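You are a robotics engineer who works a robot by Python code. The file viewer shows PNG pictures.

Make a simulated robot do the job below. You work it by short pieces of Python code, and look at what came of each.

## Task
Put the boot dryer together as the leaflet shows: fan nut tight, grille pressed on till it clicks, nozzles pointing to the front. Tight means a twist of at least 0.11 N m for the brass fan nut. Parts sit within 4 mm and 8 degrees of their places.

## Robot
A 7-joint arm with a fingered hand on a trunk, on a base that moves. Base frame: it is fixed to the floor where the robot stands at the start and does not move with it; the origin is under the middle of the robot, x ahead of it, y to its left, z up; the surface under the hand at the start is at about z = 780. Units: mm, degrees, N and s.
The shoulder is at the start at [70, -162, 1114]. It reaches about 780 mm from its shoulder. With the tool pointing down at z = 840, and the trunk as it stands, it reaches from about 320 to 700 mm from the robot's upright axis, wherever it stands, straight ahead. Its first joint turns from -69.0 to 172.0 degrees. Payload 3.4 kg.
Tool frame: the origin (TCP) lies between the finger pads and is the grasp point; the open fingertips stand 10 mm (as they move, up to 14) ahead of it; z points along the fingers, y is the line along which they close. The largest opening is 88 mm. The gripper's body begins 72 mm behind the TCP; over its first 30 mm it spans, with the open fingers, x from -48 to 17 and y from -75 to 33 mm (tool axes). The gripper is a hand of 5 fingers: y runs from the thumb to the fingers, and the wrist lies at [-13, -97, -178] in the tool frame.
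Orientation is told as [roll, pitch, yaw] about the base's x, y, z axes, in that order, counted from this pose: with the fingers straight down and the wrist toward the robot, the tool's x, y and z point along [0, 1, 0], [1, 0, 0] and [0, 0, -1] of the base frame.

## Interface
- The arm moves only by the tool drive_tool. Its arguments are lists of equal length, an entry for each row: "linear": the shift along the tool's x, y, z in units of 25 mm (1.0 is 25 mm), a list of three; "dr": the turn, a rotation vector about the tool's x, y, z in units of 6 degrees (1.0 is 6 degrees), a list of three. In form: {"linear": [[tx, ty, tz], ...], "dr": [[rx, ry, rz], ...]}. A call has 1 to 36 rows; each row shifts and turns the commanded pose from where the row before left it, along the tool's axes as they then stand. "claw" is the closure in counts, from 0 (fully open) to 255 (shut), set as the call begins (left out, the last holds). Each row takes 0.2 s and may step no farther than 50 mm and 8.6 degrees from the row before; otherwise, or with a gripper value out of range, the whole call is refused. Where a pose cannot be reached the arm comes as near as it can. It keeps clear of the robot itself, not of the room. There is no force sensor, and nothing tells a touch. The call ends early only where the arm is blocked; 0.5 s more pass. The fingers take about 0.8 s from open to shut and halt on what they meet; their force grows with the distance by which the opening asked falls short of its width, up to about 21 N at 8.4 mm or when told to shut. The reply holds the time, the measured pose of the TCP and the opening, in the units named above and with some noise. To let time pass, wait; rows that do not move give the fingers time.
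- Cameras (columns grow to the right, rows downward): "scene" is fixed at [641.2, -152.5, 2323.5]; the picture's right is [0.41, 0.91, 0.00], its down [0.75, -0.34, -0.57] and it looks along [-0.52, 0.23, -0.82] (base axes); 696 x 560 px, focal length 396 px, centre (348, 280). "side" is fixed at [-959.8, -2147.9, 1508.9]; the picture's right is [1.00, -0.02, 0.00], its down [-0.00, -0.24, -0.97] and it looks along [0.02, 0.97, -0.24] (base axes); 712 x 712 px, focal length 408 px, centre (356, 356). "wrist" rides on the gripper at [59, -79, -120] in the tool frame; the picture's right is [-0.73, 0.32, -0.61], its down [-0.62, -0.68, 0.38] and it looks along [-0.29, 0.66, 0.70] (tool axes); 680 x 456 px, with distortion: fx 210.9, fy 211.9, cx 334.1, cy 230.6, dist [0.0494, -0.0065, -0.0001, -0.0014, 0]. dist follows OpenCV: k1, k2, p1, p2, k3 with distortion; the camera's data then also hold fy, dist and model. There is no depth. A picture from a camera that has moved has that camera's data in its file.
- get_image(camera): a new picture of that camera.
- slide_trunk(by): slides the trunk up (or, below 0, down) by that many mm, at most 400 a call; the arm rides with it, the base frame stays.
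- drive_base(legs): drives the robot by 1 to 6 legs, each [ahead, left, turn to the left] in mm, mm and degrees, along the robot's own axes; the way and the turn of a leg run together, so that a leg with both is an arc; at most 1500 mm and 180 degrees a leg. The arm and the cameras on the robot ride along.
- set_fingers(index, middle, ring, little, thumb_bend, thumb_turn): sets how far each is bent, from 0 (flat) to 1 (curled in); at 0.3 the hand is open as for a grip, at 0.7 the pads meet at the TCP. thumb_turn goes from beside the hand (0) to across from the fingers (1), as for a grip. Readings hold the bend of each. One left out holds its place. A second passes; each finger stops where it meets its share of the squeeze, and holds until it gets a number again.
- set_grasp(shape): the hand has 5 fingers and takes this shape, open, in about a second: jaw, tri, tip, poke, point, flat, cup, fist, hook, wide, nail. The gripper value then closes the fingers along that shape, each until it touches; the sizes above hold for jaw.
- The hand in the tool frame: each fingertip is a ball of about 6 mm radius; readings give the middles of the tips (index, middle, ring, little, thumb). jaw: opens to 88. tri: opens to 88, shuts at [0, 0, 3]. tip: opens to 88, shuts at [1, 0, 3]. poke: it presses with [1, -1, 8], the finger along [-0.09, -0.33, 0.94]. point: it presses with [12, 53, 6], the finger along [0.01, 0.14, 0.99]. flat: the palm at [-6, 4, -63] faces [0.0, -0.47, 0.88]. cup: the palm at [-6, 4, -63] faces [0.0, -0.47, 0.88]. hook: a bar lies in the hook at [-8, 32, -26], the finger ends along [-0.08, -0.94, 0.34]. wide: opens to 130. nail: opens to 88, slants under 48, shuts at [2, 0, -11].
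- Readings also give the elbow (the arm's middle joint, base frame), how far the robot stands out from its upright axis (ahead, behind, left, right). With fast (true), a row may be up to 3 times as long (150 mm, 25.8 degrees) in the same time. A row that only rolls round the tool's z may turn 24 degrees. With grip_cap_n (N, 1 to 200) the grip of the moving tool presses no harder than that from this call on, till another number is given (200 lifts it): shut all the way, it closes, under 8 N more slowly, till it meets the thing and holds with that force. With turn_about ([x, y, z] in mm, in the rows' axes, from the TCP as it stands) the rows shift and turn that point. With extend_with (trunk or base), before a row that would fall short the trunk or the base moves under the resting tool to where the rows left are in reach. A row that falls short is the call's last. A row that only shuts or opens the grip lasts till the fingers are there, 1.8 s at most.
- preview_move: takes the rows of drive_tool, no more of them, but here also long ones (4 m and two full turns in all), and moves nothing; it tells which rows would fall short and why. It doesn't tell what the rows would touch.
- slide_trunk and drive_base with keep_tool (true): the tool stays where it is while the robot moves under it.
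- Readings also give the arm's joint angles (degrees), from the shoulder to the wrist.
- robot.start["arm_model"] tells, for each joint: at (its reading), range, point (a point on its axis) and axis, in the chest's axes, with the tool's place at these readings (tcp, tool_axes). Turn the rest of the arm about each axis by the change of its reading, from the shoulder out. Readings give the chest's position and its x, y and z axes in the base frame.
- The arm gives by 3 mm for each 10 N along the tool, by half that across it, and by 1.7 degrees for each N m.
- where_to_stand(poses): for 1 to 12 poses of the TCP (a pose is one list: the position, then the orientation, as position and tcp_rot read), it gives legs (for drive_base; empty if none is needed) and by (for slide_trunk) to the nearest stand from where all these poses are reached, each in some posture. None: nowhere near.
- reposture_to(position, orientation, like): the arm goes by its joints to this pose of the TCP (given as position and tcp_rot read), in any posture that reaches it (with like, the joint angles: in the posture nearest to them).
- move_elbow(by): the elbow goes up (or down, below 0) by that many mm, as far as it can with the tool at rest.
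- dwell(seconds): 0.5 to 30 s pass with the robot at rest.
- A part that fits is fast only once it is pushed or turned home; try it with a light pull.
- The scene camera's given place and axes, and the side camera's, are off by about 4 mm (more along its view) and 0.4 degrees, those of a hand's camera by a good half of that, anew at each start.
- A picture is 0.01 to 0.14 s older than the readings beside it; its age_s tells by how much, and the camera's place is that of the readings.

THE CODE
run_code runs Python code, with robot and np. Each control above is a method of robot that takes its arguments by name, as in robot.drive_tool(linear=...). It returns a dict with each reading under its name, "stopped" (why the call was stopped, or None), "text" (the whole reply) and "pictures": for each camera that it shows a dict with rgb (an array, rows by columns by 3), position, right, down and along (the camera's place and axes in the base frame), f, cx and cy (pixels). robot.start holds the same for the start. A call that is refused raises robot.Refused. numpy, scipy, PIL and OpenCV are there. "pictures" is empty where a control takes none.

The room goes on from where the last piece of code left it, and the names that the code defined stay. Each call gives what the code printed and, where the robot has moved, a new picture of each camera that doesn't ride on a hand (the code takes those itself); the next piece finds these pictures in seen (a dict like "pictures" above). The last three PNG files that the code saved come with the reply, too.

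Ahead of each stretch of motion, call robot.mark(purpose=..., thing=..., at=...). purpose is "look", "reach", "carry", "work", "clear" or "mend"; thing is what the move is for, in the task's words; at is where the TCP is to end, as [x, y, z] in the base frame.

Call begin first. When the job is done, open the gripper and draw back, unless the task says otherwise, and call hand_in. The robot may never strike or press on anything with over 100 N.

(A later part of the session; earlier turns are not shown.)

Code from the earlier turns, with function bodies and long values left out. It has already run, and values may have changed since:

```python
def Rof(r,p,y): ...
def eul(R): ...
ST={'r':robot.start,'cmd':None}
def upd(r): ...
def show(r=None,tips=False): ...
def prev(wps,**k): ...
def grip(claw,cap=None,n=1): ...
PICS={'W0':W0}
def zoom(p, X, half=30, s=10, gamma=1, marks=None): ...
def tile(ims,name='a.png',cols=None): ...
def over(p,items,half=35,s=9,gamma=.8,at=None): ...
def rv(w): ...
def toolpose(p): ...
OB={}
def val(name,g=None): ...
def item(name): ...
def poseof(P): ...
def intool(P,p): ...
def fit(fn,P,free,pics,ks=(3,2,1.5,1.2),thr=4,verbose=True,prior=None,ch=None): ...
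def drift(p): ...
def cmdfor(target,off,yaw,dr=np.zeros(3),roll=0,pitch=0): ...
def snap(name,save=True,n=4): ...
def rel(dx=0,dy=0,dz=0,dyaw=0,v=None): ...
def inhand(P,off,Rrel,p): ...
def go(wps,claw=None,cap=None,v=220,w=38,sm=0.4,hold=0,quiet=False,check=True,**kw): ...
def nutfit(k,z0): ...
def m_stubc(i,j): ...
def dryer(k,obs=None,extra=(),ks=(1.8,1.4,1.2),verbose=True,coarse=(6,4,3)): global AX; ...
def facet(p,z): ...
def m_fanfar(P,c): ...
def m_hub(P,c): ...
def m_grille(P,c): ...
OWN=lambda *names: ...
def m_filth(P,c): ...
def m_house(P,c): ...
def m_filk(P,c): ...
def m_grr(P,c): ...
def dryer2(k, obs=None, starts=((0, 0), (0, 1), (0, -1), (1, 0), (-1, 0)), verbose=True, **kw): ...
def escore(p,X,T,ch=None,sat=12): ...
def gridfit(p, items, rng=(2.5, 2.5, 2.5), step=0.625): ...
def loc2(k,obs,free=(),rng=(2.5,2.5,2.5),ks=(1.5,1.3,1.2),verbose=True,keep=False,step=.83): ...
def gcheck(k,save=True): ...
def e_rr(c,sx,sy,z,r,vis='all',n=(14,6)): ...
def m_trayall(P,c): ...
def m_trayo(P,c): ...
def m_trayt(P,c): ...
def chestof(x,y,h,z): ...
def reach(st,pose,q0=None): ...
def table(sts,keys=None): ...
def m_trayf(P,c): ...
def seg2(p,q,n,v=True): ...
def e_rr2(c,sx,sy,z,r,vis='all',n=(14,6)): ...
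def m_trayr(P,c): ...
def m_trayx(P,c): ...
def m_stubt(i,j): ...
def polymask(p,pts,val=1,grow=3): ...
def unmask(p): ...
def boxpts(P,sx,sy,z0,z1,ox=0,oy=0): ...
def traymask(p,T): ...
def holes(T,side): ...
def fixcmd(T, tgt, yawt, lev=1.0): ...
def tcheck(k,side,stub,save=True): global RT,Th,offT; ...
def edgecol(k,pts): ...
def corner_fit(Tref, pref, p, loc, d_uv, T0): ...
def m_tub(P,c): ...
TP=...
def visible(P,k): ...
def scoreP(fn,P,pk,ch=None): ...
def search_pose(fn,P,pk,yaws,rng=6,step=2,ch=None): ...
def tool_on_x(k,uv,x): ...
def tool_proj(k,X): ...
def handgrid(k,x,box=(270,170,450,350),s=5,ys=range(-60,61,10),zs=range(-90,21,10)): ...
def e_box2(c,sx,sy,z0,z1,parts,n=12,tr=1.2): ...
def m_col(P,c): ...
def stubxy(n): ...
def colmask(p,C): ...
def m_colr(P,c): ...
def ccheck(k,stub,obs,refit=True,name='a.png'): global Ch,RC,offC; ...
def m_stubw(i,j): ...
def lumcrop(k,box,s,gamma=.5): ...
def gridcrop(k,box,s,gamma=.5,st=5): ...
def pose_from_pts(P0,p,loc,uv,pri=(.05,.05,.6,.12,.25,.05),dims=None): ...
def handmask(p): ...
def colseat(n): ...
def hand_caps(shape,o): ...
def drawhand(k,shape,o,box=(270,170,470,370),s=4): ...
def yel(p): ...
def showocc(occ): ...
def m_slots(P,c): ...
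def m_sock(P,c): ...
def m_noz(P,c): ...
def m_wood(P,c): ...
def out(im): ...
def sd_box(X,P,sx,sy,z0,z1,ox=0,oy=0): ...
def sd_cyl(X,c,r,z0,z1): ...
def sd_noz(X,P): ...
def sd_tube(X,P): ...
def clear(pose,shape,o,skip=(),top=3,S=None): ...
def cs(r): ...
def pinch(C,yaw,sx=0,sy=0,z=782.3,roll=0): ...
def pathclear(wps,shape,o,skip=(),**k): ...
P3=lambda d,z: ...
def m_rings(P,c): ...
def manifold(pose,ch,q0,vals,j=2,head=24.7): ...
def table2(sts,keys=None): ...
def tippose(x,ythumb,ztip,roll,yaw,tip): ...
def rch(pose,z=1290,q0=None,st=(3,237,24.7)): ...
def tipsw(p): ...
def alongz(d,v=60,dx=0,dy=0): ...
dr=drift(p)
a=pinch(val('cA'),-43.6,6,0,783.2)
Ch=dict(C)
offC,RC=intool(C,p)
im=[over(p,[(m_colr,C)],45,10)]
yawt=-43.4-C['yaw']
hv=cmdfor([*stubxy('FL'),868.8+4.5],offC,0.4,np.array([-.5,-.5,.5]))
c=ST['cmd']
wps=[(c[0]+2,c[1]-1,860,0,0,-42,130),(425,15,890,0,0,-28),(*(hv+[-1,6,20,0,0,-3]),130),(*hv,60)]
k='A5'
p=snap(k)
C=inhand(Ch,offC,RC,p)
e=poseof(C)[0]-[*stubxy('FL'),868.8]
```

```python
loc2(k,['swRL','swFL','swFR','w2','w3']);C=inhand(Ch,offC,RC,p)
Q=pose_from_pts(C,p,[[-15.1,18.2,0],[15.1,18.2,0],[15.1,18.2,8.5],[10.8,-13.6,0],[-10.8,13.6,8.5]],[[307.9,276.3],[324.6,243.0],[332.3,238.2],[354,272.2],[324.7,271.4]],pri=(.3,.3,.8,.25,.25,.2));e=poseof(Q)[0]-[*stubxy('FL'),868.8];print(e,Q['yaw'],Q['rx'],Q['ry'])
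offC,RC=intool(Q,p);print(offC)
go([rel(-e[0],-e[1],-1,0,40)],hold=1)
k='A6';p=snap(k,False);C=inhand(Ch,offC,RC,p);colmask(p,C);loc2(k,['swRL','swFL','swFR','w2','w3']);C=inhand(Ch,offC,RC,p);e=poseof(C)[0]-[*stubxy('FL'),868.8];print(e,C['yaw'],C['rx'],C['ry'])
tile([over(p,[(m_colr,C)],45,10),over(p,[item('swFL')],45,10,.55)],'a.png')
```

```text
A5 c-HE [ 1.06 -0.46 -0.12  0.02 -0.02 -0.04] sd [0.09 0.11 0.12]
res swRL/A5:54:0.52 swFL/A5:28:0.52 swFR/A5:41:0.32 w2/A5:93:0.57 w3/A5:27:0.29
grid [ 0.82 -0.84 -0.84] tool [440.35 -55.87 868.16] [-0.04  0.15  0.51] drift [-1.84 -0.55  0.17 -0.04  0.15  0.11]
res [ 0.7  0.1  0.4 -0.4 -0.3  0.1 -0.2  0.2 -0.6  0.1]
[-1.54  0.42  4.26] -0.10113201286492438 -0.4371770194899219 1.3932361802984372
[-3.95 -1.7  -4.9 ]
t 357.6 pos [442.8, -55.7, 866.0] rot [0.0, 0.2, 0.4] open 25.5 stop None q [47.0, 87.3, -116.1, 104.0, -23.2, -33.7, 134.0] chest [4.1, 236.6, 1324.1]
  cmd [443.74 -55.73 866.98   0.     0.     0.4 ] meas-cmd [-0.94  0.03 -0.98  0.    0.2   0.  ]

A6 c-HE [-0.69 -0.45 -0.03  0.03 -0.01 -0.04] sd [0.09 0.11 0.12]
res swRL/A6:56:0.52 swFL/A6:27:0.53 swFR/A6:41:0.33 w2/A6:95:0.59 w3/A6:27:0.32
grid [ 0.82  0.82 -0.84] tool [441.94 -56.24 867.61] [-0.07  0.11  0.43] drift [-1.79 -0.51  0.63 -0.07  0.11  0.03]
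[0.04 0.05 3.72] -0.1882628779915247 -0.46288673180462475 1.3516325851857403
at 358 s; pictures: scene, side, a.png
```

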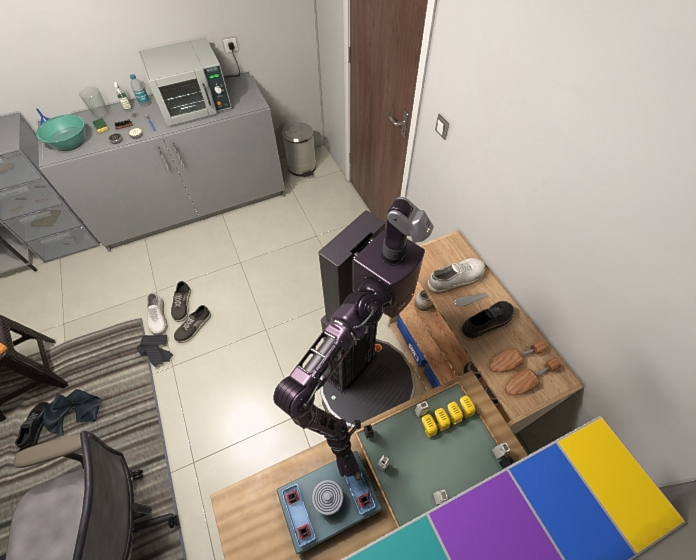

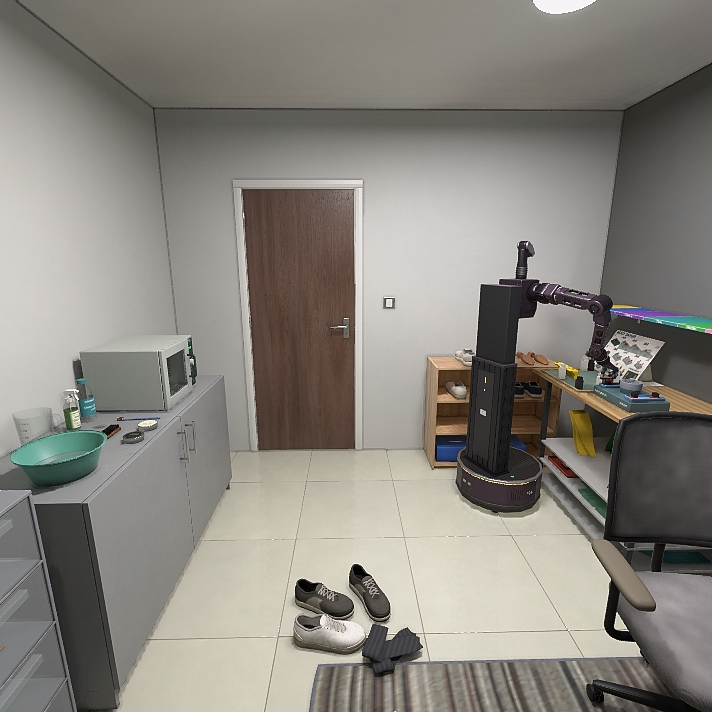

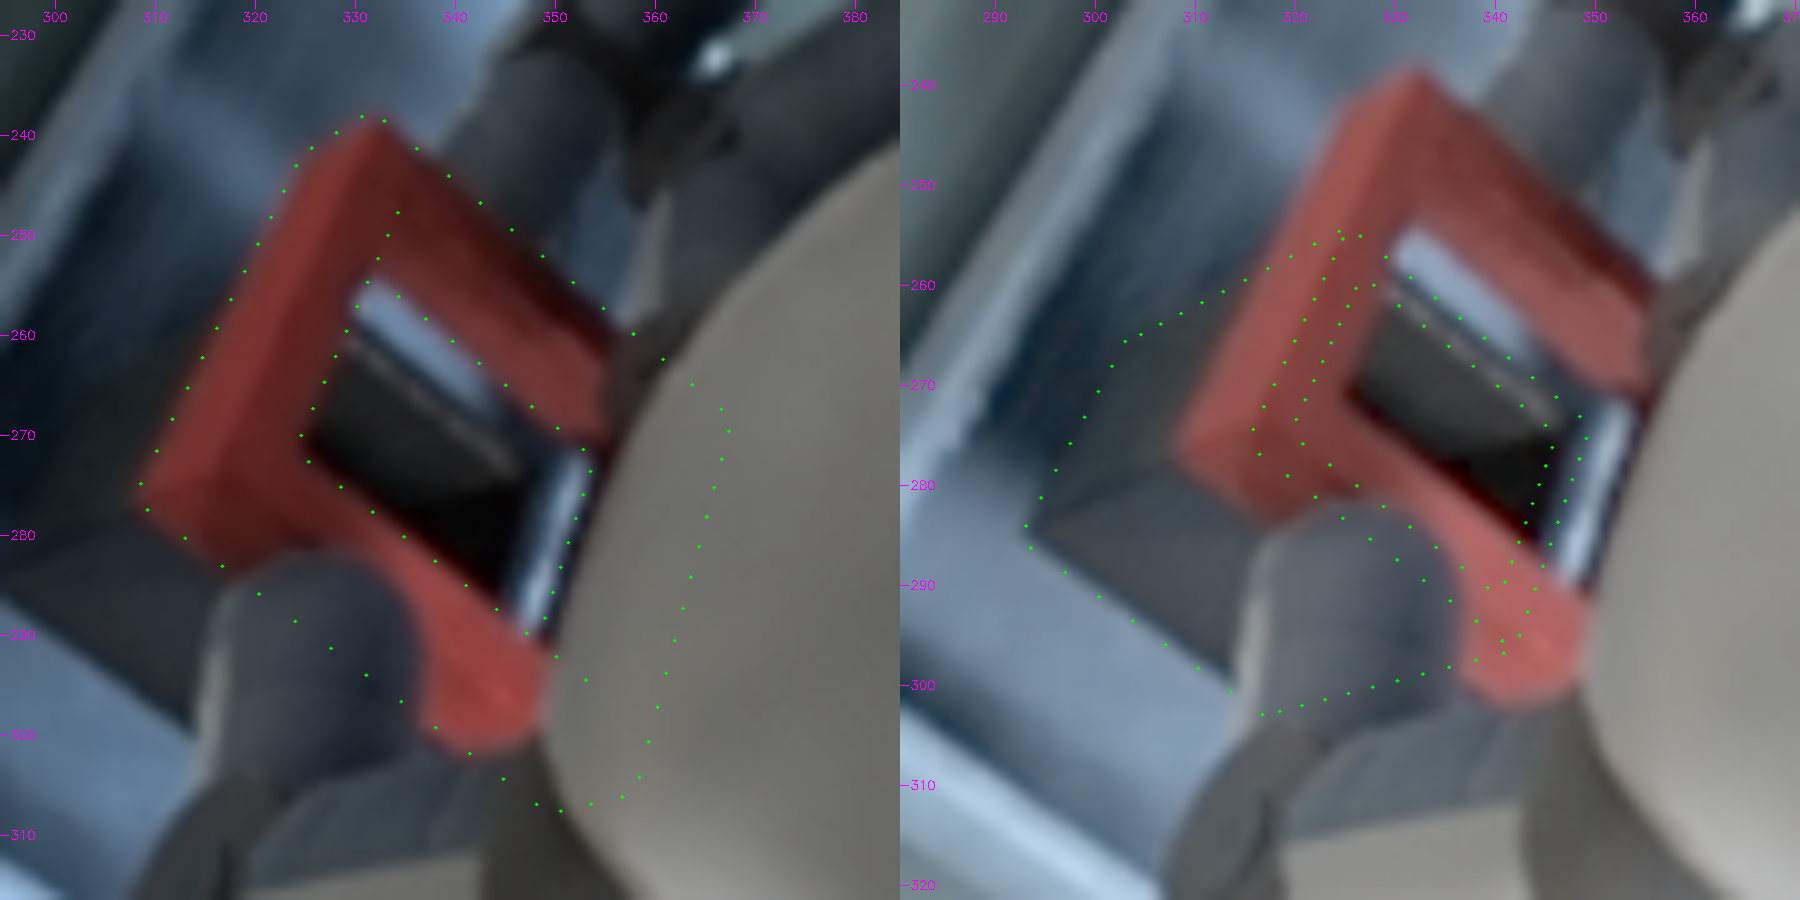

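```python
dz=e[2]+10.5
r=upd(robot.slide_trunk(by=-dz));ST['cmd'][2]-=dz;show(tips=True)
k='A7';p=snap(k,False);C=inhand(Ch,offC,RC,p);colmask(p,C);loc2(k,['swRL','swFL','swFR','w2','w3']);C=inhand(Ch,offC,RC,p);e=poseof(C)[0]-[*stubxy('FL'),868.8];print(e,C['yaw'])
tile([over(p,[(m_colr,C)],45,10),zoom(p,[330,275],45,10,.55,[])],'a.png')
```

```text
t 358.5 pos [443.1, -56.8, 852.7] rot [0.0, 0.2, 0.4] open 25.5 stop None q [50.0, 87.2, -119.3, 104.0, -23.5, -33.8, 134.4] chest [1.6, 237.1, 1309.5]
  cmd [443.74 -55.73 852.76   0.     0.     0.4 ] meas-cmd [-0.64 -1.07 -0.06  0.    0.2   0.  ]
  tips [[2.1, 17.8, -10.6], [-7.2, -3.9, -48.2], [-20.6, -4.7, -53.8], [-29.9, -7.4, -58.1], [1.1, -20.8, -11.3]] bend [0.7, 0.99, 1.0, 1.0, 0.5, 1.0]

A7 c-HE [ 0.61 -0.6  -0.6   0.01  0.01 -0.01] sd [0.08 0.14 0.15]
res swRL/A7:59:0.47 swFL/A7:22:0.35 swFR/A7:13:0.68 w2/A7:96:0.64 w3/A7:23:0.29
grid [ 0.82 -0.84 -0.84] tool [441.78 -56.06 853.48] [-0.02  0.11  0.39] drift [-1.96 -0.33  0.72 -0.02  0.11 -0.01]
[ -0.13   0.22 -10.41] -0.22359787220537403
at 358 s; pictures: scene, side, a.png
```

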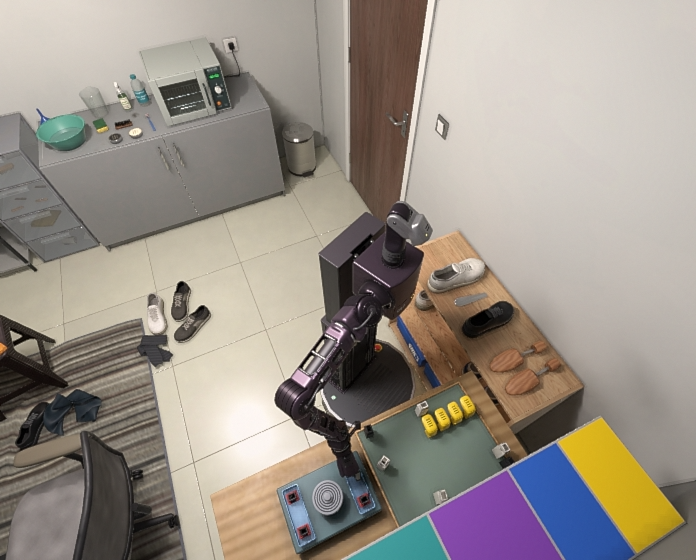

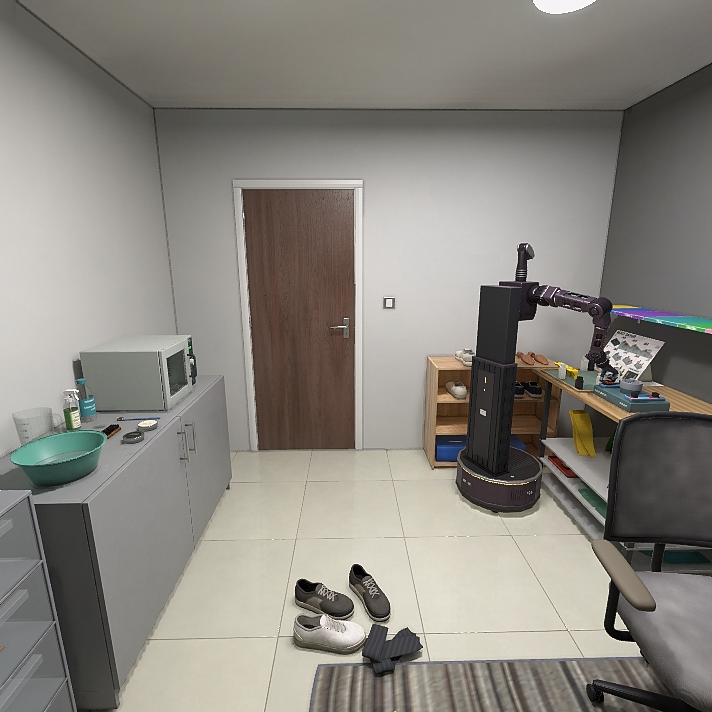

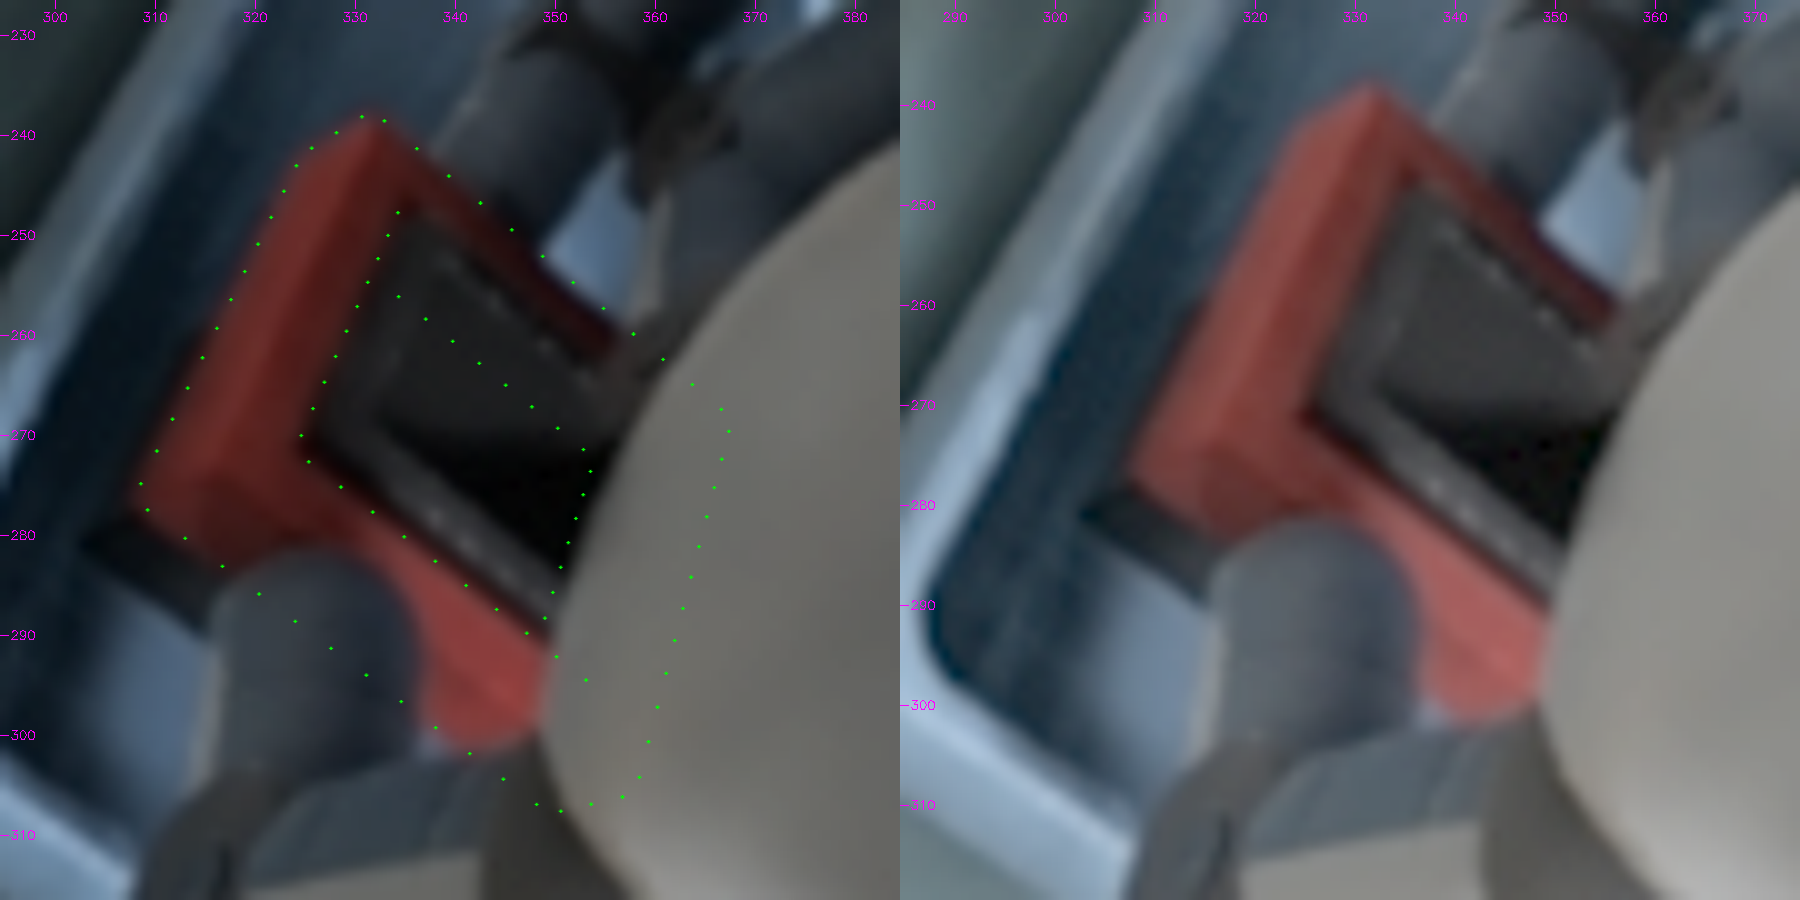

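```python
robot.mark(purpose='clear',thing='red collar',at=[444,-56,900])
grip(142,n=2)
k='A8';p=snap(k,False);unmask(p);loc2(k,['swRL','swFL','w2','w3'])
def colseat(n): return {**val('cB'),'x':stubxy(n)[0],'y':stubxy(n)[1],'z':841,'yaw':0,'rx':0,'ry':0}
tile([over(p,[(m_colr,colseat('FL'))],40,8),over(p,[(m_colr,colseat('RL'))],20,16),over(PICS['A1'],[(m_colr,colseat('RL'))],20,16)],'a.png')
```

```text
t 360.0 pos [443.1, -57.0, 852.5] rot [0.0, 0.2, 0.4] open 39.7 stop None q [49.9, 87.1, -119.3, 103.9, -23.5, -33.8, 134.5] chest [1.6, 237.0, 1309.6]
  cmd [443.74 -55.73 852.76   0.     0.     0.4 ] meas-cmd [-0.64 -1.27 -0.26  0.    0.2   0.  ]
  tips [[0.7, 25.7, -10.6], [-7.3, -2.6, -40.4], [-20.7, -6.2, -46.5], [-30.5, -7.1, -52.9], [-0.1, -25.7, -11.1]] bend [0.61, 0.93, 0.96, 0.97, 0.4, 1.0]

A8 c-HE [ 0.37 -0.97 -0.99  0.02  0.   -0.05] sd [0.08 0.15 0.14]
res swRL/A8:63:0.69 swFL/A8:37:0.43 w2/A8:95:0.73 w3/A8:24:0.31
grid [ 1.65 -0.01 -1.67] tool [441.39 -56.51 853.67] [-0.03  0.13  0.42] drift [-2.35 -0.77  0.9  -0.03  0.13  0.02]
at 360 s; pictures: scene, side, a.png
```

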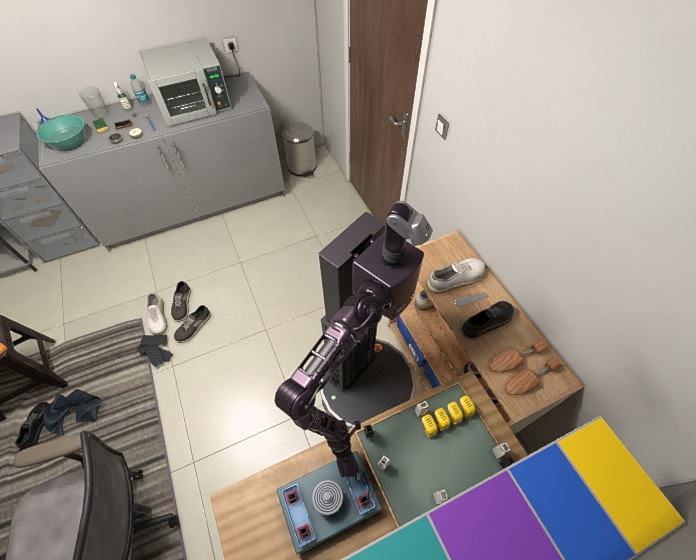

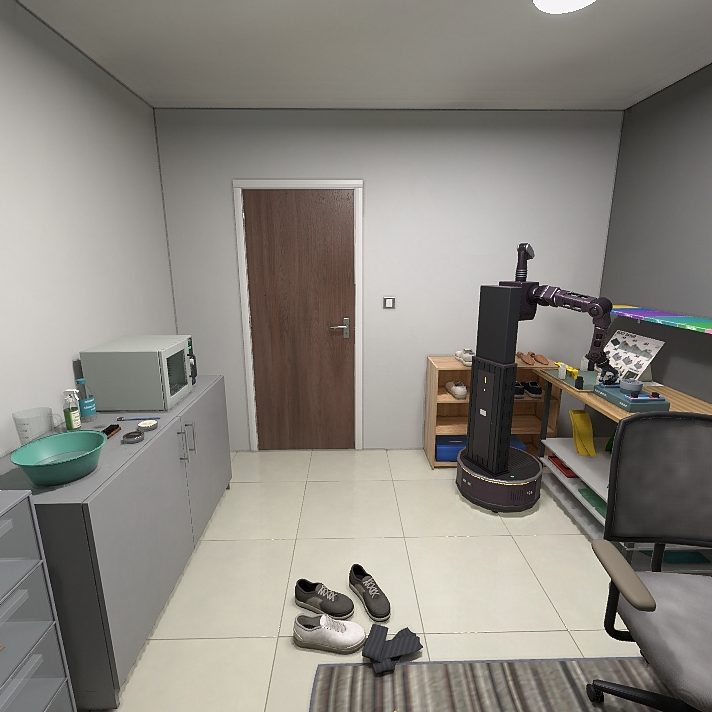

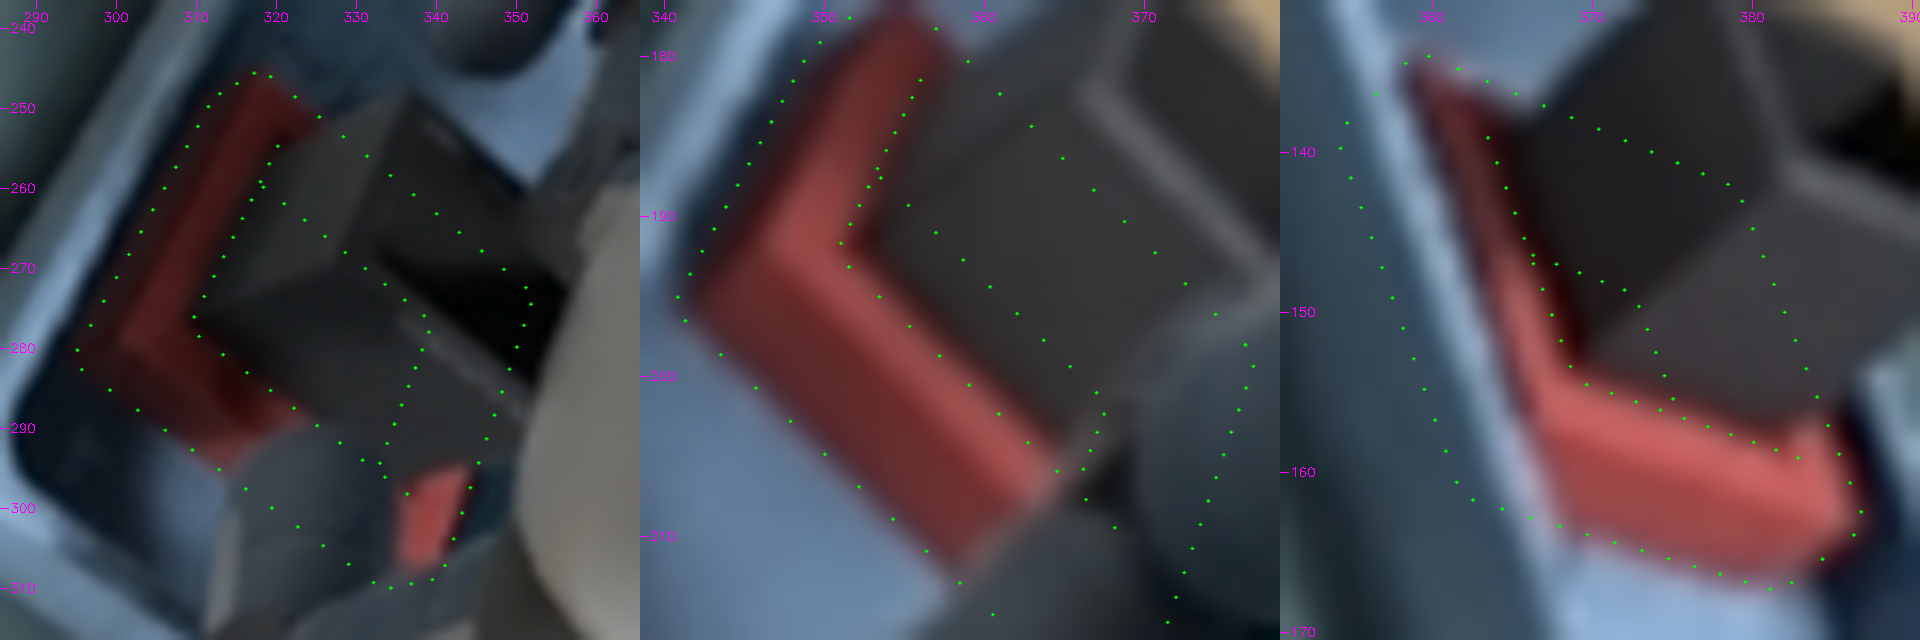

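```python
for kk,pp in PICS.items():
    r=pp.get('r')
    if r and r.get('shape') in('tri',): print(kk,r['shape'],r['opening'],r['fingertips'])
def m_tub2(P,c): return e_box2(c,P['sx'],P['sy'],0,P['h'],'bs')+e_box2(c,P['tx'],P['ty'],P['h']+3,P['H'],'ts',n=8)+e_box2(c,P['ix'],P['iy'],0,P['H'],'t',n=6)
print(OB['w2']['pics'],OB['w3']['pics'])
pk=[PICS[x] for x in ['A1','A2','A4','A5','A6','A8']+OB['w2']['pics']]
W=fit(m_tub2,TP['W2'],'x y yaw sx sy tx ty H ix iy',pk,ks=(2,1.5,1.2))
tile([over(PICS[x],[(m_tub2,W)],66,7) for x in('A1','A5')]+[zoom(PICS['A5'],[220,150],33,14,.9,[]),zoom(PICS['A1'],[320,190],33,14,.9,[])],'a.png',2)
```

```text
W2 tri 39.6 [[7.4, 24.8, 4.0], [-6.8, 25.7, 3.5], [-21.0, -5.6, -46.9], [-31.4, -6.3, -52.0], [0.4, -25.8, 2.6]]
W3 tri 32.8 [[7.1, 23.8, 4.0], [-7.0, 22.3, 4.2], [-20.9, -5.8, -46.4], [-31.4, -6.3, -52.0], [-0.3, -23.9, 3.3]]
W4 tri 10.6 [[7.2, 10.5, 3.5], [-8.2, 10.0, 3.3], [-21.7, -6.7, -50.7], [-29.1, -6.1, -55.2], [0.2, -12.3, 2.2]]
W5 tri 10.0 [[7.2, 10.5, 3.5], [-8.5, 8.2, 2.9], [-20.6, -4.1, -55.0], [-31.0, -4.8, -59.4], [0.2, -12.3, 2.2]]
W6 tri 0.0 [[8.2, 2.7, 3.4], [-9.3, 2.2, 2.2], [-21.1, -3.6, -54.4], [-31.1, -6.4, -58.6], [1.0, -0.5, 0.7]]
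W7 tri 32.6 [[8.1, 22.1, 3.4], [-7.6, 21.0, 3.6], [-20.8, -5.9, -46.1], [-31.5, -6.9, -52.1], [0.5, -22.6, 2.5]]
W22 tri 28.6 [[7.7, 20.6, 4.1], [-6.1, 19.3, 2.9], [-21.1, -5.9, -46.5], [-29.3, -6.3, -52.5], [0.1, -19.7, 2.5]]
W23 tri 11.8 [[7.9, 9.7, 3.3], [-7.3, 10.9, 2.8], [-19.8, -5.9, -53.1], [-29.2, -6.0, -58.6], [0.3, -16.5, 2.7]]
W24 tri 13.3 [[7.9, 9.7, 3.3], [-7.7, 11.6, 3.1], [-20.9, -3.8, -54.8], [-31.0, -5.6, -58.8], [0.3, -16.5, 2.7]]
W25 tri 12.3 [[8.2, 9.5, 4.2], [-7.7, 10.4, 3.5], [-20.9, -3.8, -54.8], [-31.0, -5.6, -58.8], [0.3, -16.5, 2.7]]
W26 tri 11.6 [[6.9, 10.1, 3.3], [-8.0, 12.4, 3.1], [-20.9, -3.8, -54.8], [-31.0, -5.6, -58.8], [0.1, -15.3, 2.4]]
W27 tri 10.9 [[7.0, 9.4, 2.5], [-8.0, 12.4, 3.1], [-20.9, -3.8, -54.8], [-31.0, -5.6, -58.8], [0.2, -15.9, 3.8]]
W28 tri 30.7 [[6.8, 21.0, 3.5], [-7.5, 21.0, 2.3], [-20.9, -6.2, -45.7], [-29.8, -6.4, -52.3], [0.5, -21.5, 1.6]]
W29 tri 13.5 [[8.6, 10.8, 2.6], [-8.4, 13.0, 3.2], [-20.8, -3.6, -55.7], [-30.7, -3.8, -58.4], [-0.4, -13.6, 1.8]]
W30 tri 13.5 [[7.6, 10.5, 2.8], [-7.0, 13.6, 3.4], [-21.3, -3.7, -54.8], [-31.0, -4.0, -58.8], [0.1, -13.9, 2.0]]
W31 tri 13.0 [[7.1, 10.8, 4.4], [-7.5, 11.4, 2.9], [-21.6, -3.9, -54.0], [-31.3, -5.3, -59.5], [-0.2, -13.3, 1.6]]
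W32 tri 10.5 [[7.1, 8.9, 4.2], [-6.5, 11.0, 4.1], [-21.4, -4.0, -54.3], [-30.2, -5.5, -58.7], [2.4, -15.8, 2.8]]
W33 tri 15.2 [[7.2, 12.0, 2.7], [-8.4, 10.0, 3.1], [-20.8, -4.2, -54.7], [-31.2, -4.0, -60.3], [-0.1, -14.3, 1.6]]
W34a tri 30.7 [[7.9, 21.6, 2.6], [-6.6, 20.2, 2.5], [-21.5, -5.4, -46.0], [-30.1, -6.9, -53.1], [0.8, -22.6, 2.4]]
W34 tri 13.4 [[8.1, 9.9, 3.1], [-6.8, 11.4, 3.5], [-22.0, -4.2, -54.8], [-31.2, -5.2, -59.0], [-1.6, -14.2, 2.2]]
W35a tri 29.8 [[6.8, 21.1, 3.1], [-7.5, 20.7, 2.9], [-20.4, -5.6, -46.4], [-31.3, -6.6, -51.8], [-0.1, -22.7, 2.4]]
W35 tri 11.8 [[8.2, 9.4, 2.2], [-7.0, 12.0, 3.1], [-21.1, -2.3, -55.2], [-31.1, -4.2, -58.9], [1.8, -14.5, 2.4]]
W36a tri 30.8 [[6.9, 22.1, 3.2], [-6.7, 20.2, 2.7], [-20.7, -5.7, -46.5], [-30.1, -6.5, -52.0], [-0.1, -22.4, 1.8]]
W36 tri 13.0 [[6.7, 4.6, 0.7], [-10.0, 12.4, 3.7], [-21.0, -3.8, -55.6], [-30.9, -5.7, -59.8], [-0.5, -13.9, 2.8]]
W37a tri 31.5 [[7.4, 23.1, 4.4], [-6.9, 20.8, 3.9], [-21.1, -5.2, -47.7], [-30.3, -6.6, -51.9], [-0.3, -22.6, 2.4]]
W38 tri 6.3 [[10.3, 5.9, 3.0], [-4.2, 9.4, 4.6], [-20.9, -3.8, -54.5], [-31.5, -3.3, -59.9], [-7.4, -13.9, 0.4]]
W39 tri 33.2 [[8.6, 23.2, 2.8], [-7.5, 20.6, 3.1], [-20.7, -6.6, -47.1], [-31.5, -6.5, -51.2], [0.2, -23.9, 3.1]]
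W40 tri 33.4 [[8.6, 23.2, 2.8], [-7.2, 22.2, 3.4], [-20.7, -6.6, -47.1], [-30.3, -7.0, -52.5], [0.2, -23.9, 3.1]]
W41 tri 33.4 [[7.3, 21.9, 2.2], [-8.2, 21.5, 3.0], [-20.7, -5.6, -45.9], [-31.3, -7.1, -52.5], [0.1, -22.6, 2.3]]
G1 tri 41.1 [[7.1, 26.9, 2.6], [-8.1, 25.9, 3.5], [-20.2, -6.0, -46.0], [-30.7, -6.9, -52.7], [-0.2, -27.0, 2.3]]
G2 tri 17.6 [[8.0, 14.1, 3.7], [-7.3, 14.0, 2.9], [-19.9, -6.0, -49.0], [-30.5, -7.2, -53.9], [0.1, -14.2, 2.0]]
G3 tri 16.1 [[6.9, 14.6, 3.6], [-8.4, 14.1, 3.1], [-20.9, -4.2, -54.4], [-31.2, -4.8, -58.8], [0.2, -15.5, 2.5]]
G4 tri 16.1 [[6.9, 14.6, 3.6], [-8.4, 14.1, 3.1], [-20.9, -4.2, -54.4], [-31.2, -4.8, -58.8], [0.2, -15.5, 2.5]]
G5 tri 16.1 [[6.9, 14.6, 3.6], [-8.4, 14.1, 3.1], [-20.9, -4.2, -54.4], [-31.2, -4.8, -58.8], [-0.2, -14.3, 1.6]]
G6 tri 17.5 [[6.7, 13.2, 3.1], [-7.5, 13.3, 2.8], [-20.9, -4.2, -54.4], [-31.2, -4.8, -58.8], [-0.8, -15.9, 1.6]]
G7 tri 18.1 [[6.7, 13.2, 3.1], [-6.2, 13.4, 2.2], [-20.9, -4.2, -54.4], [-31.2, -4.8, -58.8], [-0.8, -15.9, 1.6]]
G8 tri 15.1 [[6.9, 13.5, 3.7], [-7.2, 14.1, 4.4], [-21.4, -4.9, -52.4], [-30.7, -6.1, -57.2], [0.9, -16.1, 3.2]]
G9 tri 46.0 [[7.5, 28.8, 4.6], [-6.7, 29.7, 4.2], [-21.9, -6.9, -47.5], [-30.2, -6.8, -52.5], [-0.4, -30.3, 1.8]]
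[] []
x=469.92(0.03) y=50.76(0.02) yaw=27.10(0.12) sx=27.31(0.07) sy=33.04(0.06) tx=19.97(0.07) ty=25.80(0.07) H=91.08(0.03) ix=13.93(0.10) iy=20.32(0.09) | n 772 res 0.27
at 360 s; pictures: a.png
```

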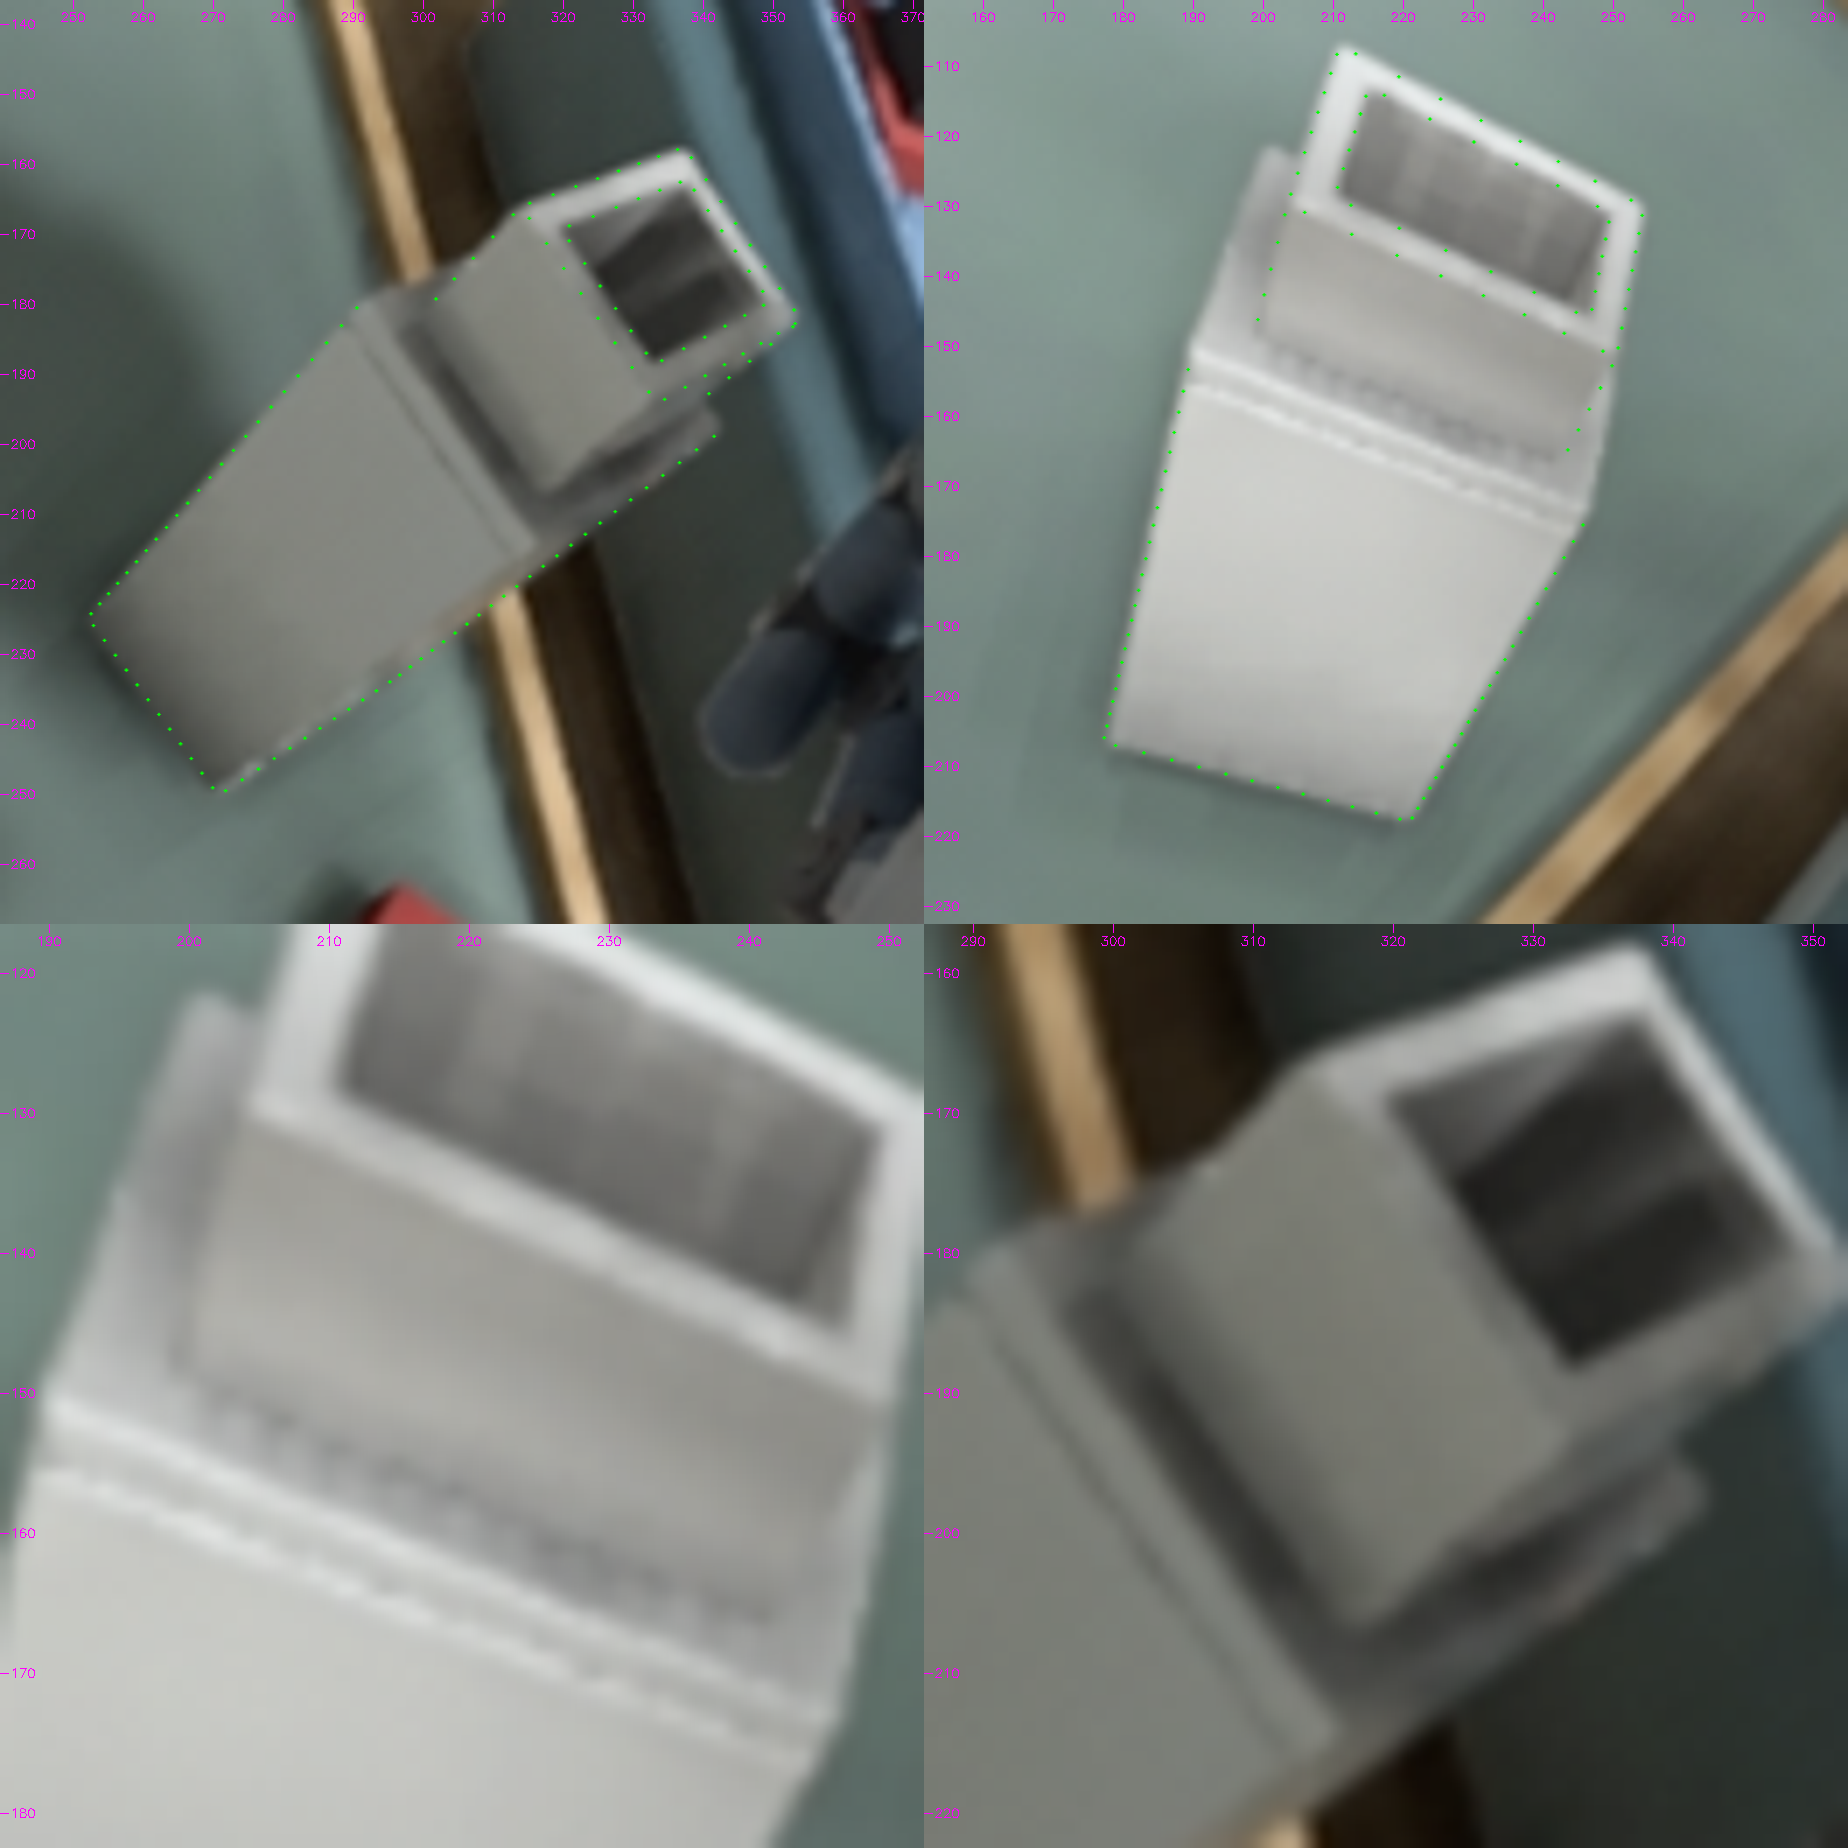

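```python
DIM=dict(sx=27.1,sy=33.0,tx=19.8,ty=25.7,ix=14.1,iy=20.3)
for n in TP: TP[n].update(DIM)
for n in('W1','W2','W3','W4'): TP[n]['h']=73.5
TP['W2'].update(x=W['x'],y=W['y'],yaw=W['yaw'])
def tgrip(T,yaw,h=62,sx=-1.0,roll=0,pitch=0):
    R=Rof(roll,pitch,yaw);return np.r_[np.array([T['x'],T['y'],T['z']+h])+R@[sx,0,0],roll,pitch,yaw]
a=tgrip(TP['W2'],27.1);print(a,cs(clear(a,'tri',44,top=4)),'|',cs(clear(a,'tri',44,skip=('W2',))))
S=hand_caps('tri',27);X=np.array(a[:3])+S[:,:3]@Rof(*a[3:]).T;d=sd_tube(X,TP['W2'])-S[:,3];m=S[:,2]<-12;i=np.argsort(d[m])[:5];print(np.c_[S[m][i],d[m][i]])
robot.mark(purpose='reach',thing='white tube',at=[470,50,850])
go([rel(0,0,25,0,120),(455,-15,908,0,0,12)],quiet=True)
r=upd(robot.set_grasp(shape='tri'));show(tips=True)
dr=np.array([-1.3,-.5,.6,0,0,0])
wps=[(*(a-dr+[0,-2,52,0,0,-1]),150),(*(a-dr+[0,0,20,0,0,0]),100),(*(a-dr),70)]
pathclear(wps,'tri',46);print(prev(wps))
```

```text
[470.37  49.87 849.52   0.     0.    27.1 ] W2 3.7 @(-22, 3, -28) | base 50.0 @(0, -36, -11) | wood 53.8 @(0, -28, 2) | trays 56.3 @(-36, 3, -36) | base 50.0 @(0, -36, -11) | wood 53.8 @(0, -28, 2) | trays 56.3 @(-36, 3, -36)
[[-22.     3.   -28.     6.5    3.65]
 [-22.     3.   -28.     6.5    3.65]
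 [-22.2    6.8  -28.     6.7    3.65]
 [-22.4   10.6  -28.     6.9    3.67]
 [-22.     1.5  -31.8    6.38   4.13]]
t 362.4 pos [452.1, -15.2, 907.6] rot [0.0, 0.0, 12.0] open 77.7 stop None q [53.3, 94.5, -110.6, 114.3, -7.9, -28.0, 106.2] chest [1.6, 237.0, 1309.6]
  cmd [455. -15. 908.   0.   0.  12.] meas-cmd [-2.9 -0.2 -0.4  0.   0.   0. ]
  tips [[6.9, 48.0, 1.9], [-8.4, 43.7, 3.4], [-21.5, -5.7, -45.4], [-30.3, -6.8, -52.5], [0.5, -49.0, 1.1]] bend [0.32, 0.36, 0.95, 0.96, 0.34, 0.98]
  W2 3.8 hand@[-22.   3. -28.] pose [472.  50. 849.   0.   0.  27.]
  stubs 39.9 hand@[  0. -29.   2.] pose [456. -13. 908.   0.   0.  12.]
8 rows: every row is in reach
fingertips at the last pose, as now bent (base frame): [[511.0, 79.0, 847.0], [515.0, 65.0, 846.0], [475.0, 29.0, 895.0], [478.0, 20.0, 901.0], [426.0, 27.0, 848.0]]
every row is in reach
fingertips at the last pose, as now bent (base frame): [[511.0, 79.0, 847.0], [515.0, 65.0, 846.0], [475.0, 29.0, 895.0], [478.0, 20.0, 901.0], [426.0, 27.0, 848.0]]
at 363 s; pictures: scene, side
```

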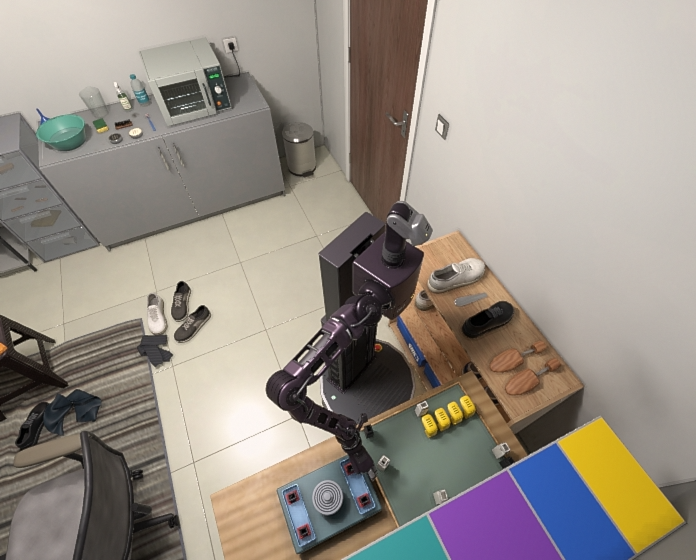

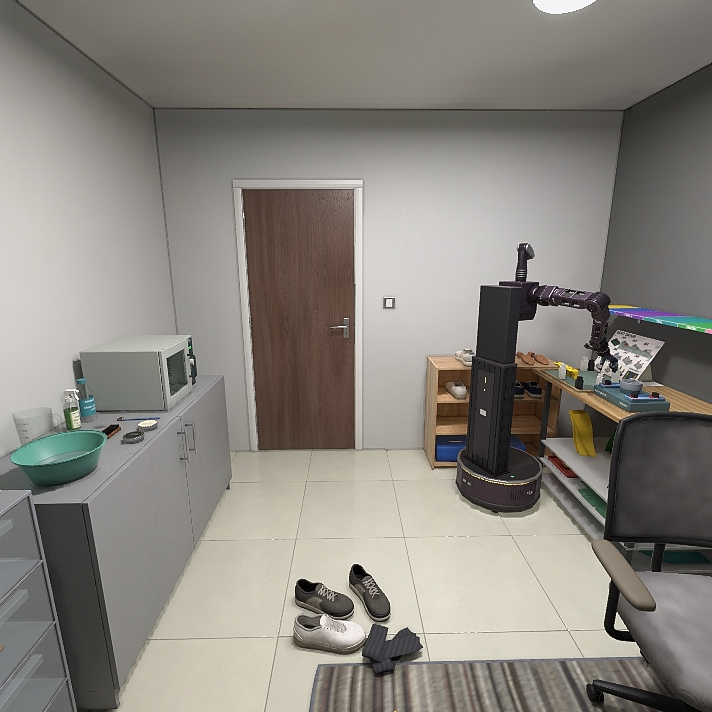

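```python
a=tgrip(TP['W2'],27.1,64,-2);dr=np.array([-1.5,-.4,.5,0,0,0])
wps=[(*(a-dr+[0,-3,50,0,0,-1]),150),(*(a-dr+[0,0,20,0,0,0]),100),(*(a-dr),70)]
go(wps,claw=128,cap=8,quiet=True);show(tips=True)
k='B1';p=snap(k);loc2(k,['swRL','w3','w2'])
W=fit(m_tub2,TP['W2'],'x y yaw',[p]);off,Rr=intool(W,p);print(off,W['yaw']-eul(toolpose(p)[1])[2])
tile([over(p,[(m_tub2,W)],75,8)],'a.png')
```

```text
t 364.4 pos [471.0, 48.2, 850.1] rot [0.1, 0.1, 26.6] open 43.2 stop None q [46.0, 79.6, -105.6, 103.1, -16.1, -23.1, 106.1] chest [1.9, 237.3, 1309.6]
  cmd [472.33  49.38 851.02   0.     0.    27.1 ] meas-cmd [-1.33 -1.18 -0.92  0.1   0.1  -0.5 ]
  tips [[7.3, 27.8, 2.2], [-6.9, 27.8, 3.0], [-21.5, -5.7, -45.4], [-30.7, -6.8, -52.1], [-0.7, -27.6, 3.1]] bend [0.5, 0.5, 0.95, 0.96, 0.51, 1.0]

B1 c-HE [ 0.11 -0.94 -0.26 -0.01 -0.02 -0.02] sd [0.15 0.19 0.21]
res swRL/B1:12:0.67 w3/B1:116:0.43 w2/B1:40:0.56
grid [ 0.82  0.82 -0.01] tool [470.2   48.63 850.94] [ 0.08  0.06 26.63] drift [-2.12 -0.76 -0.08  0.08  0.06 -0.47]
x=469.63(0.08) y=50.84(0.06) yaw=26.69(0.40) | n 49 res 0.17
[ 2.15  0.55 63.42] 0.0590889476237173
at 364 s; pictures: scene, side, w.png, a.png
```

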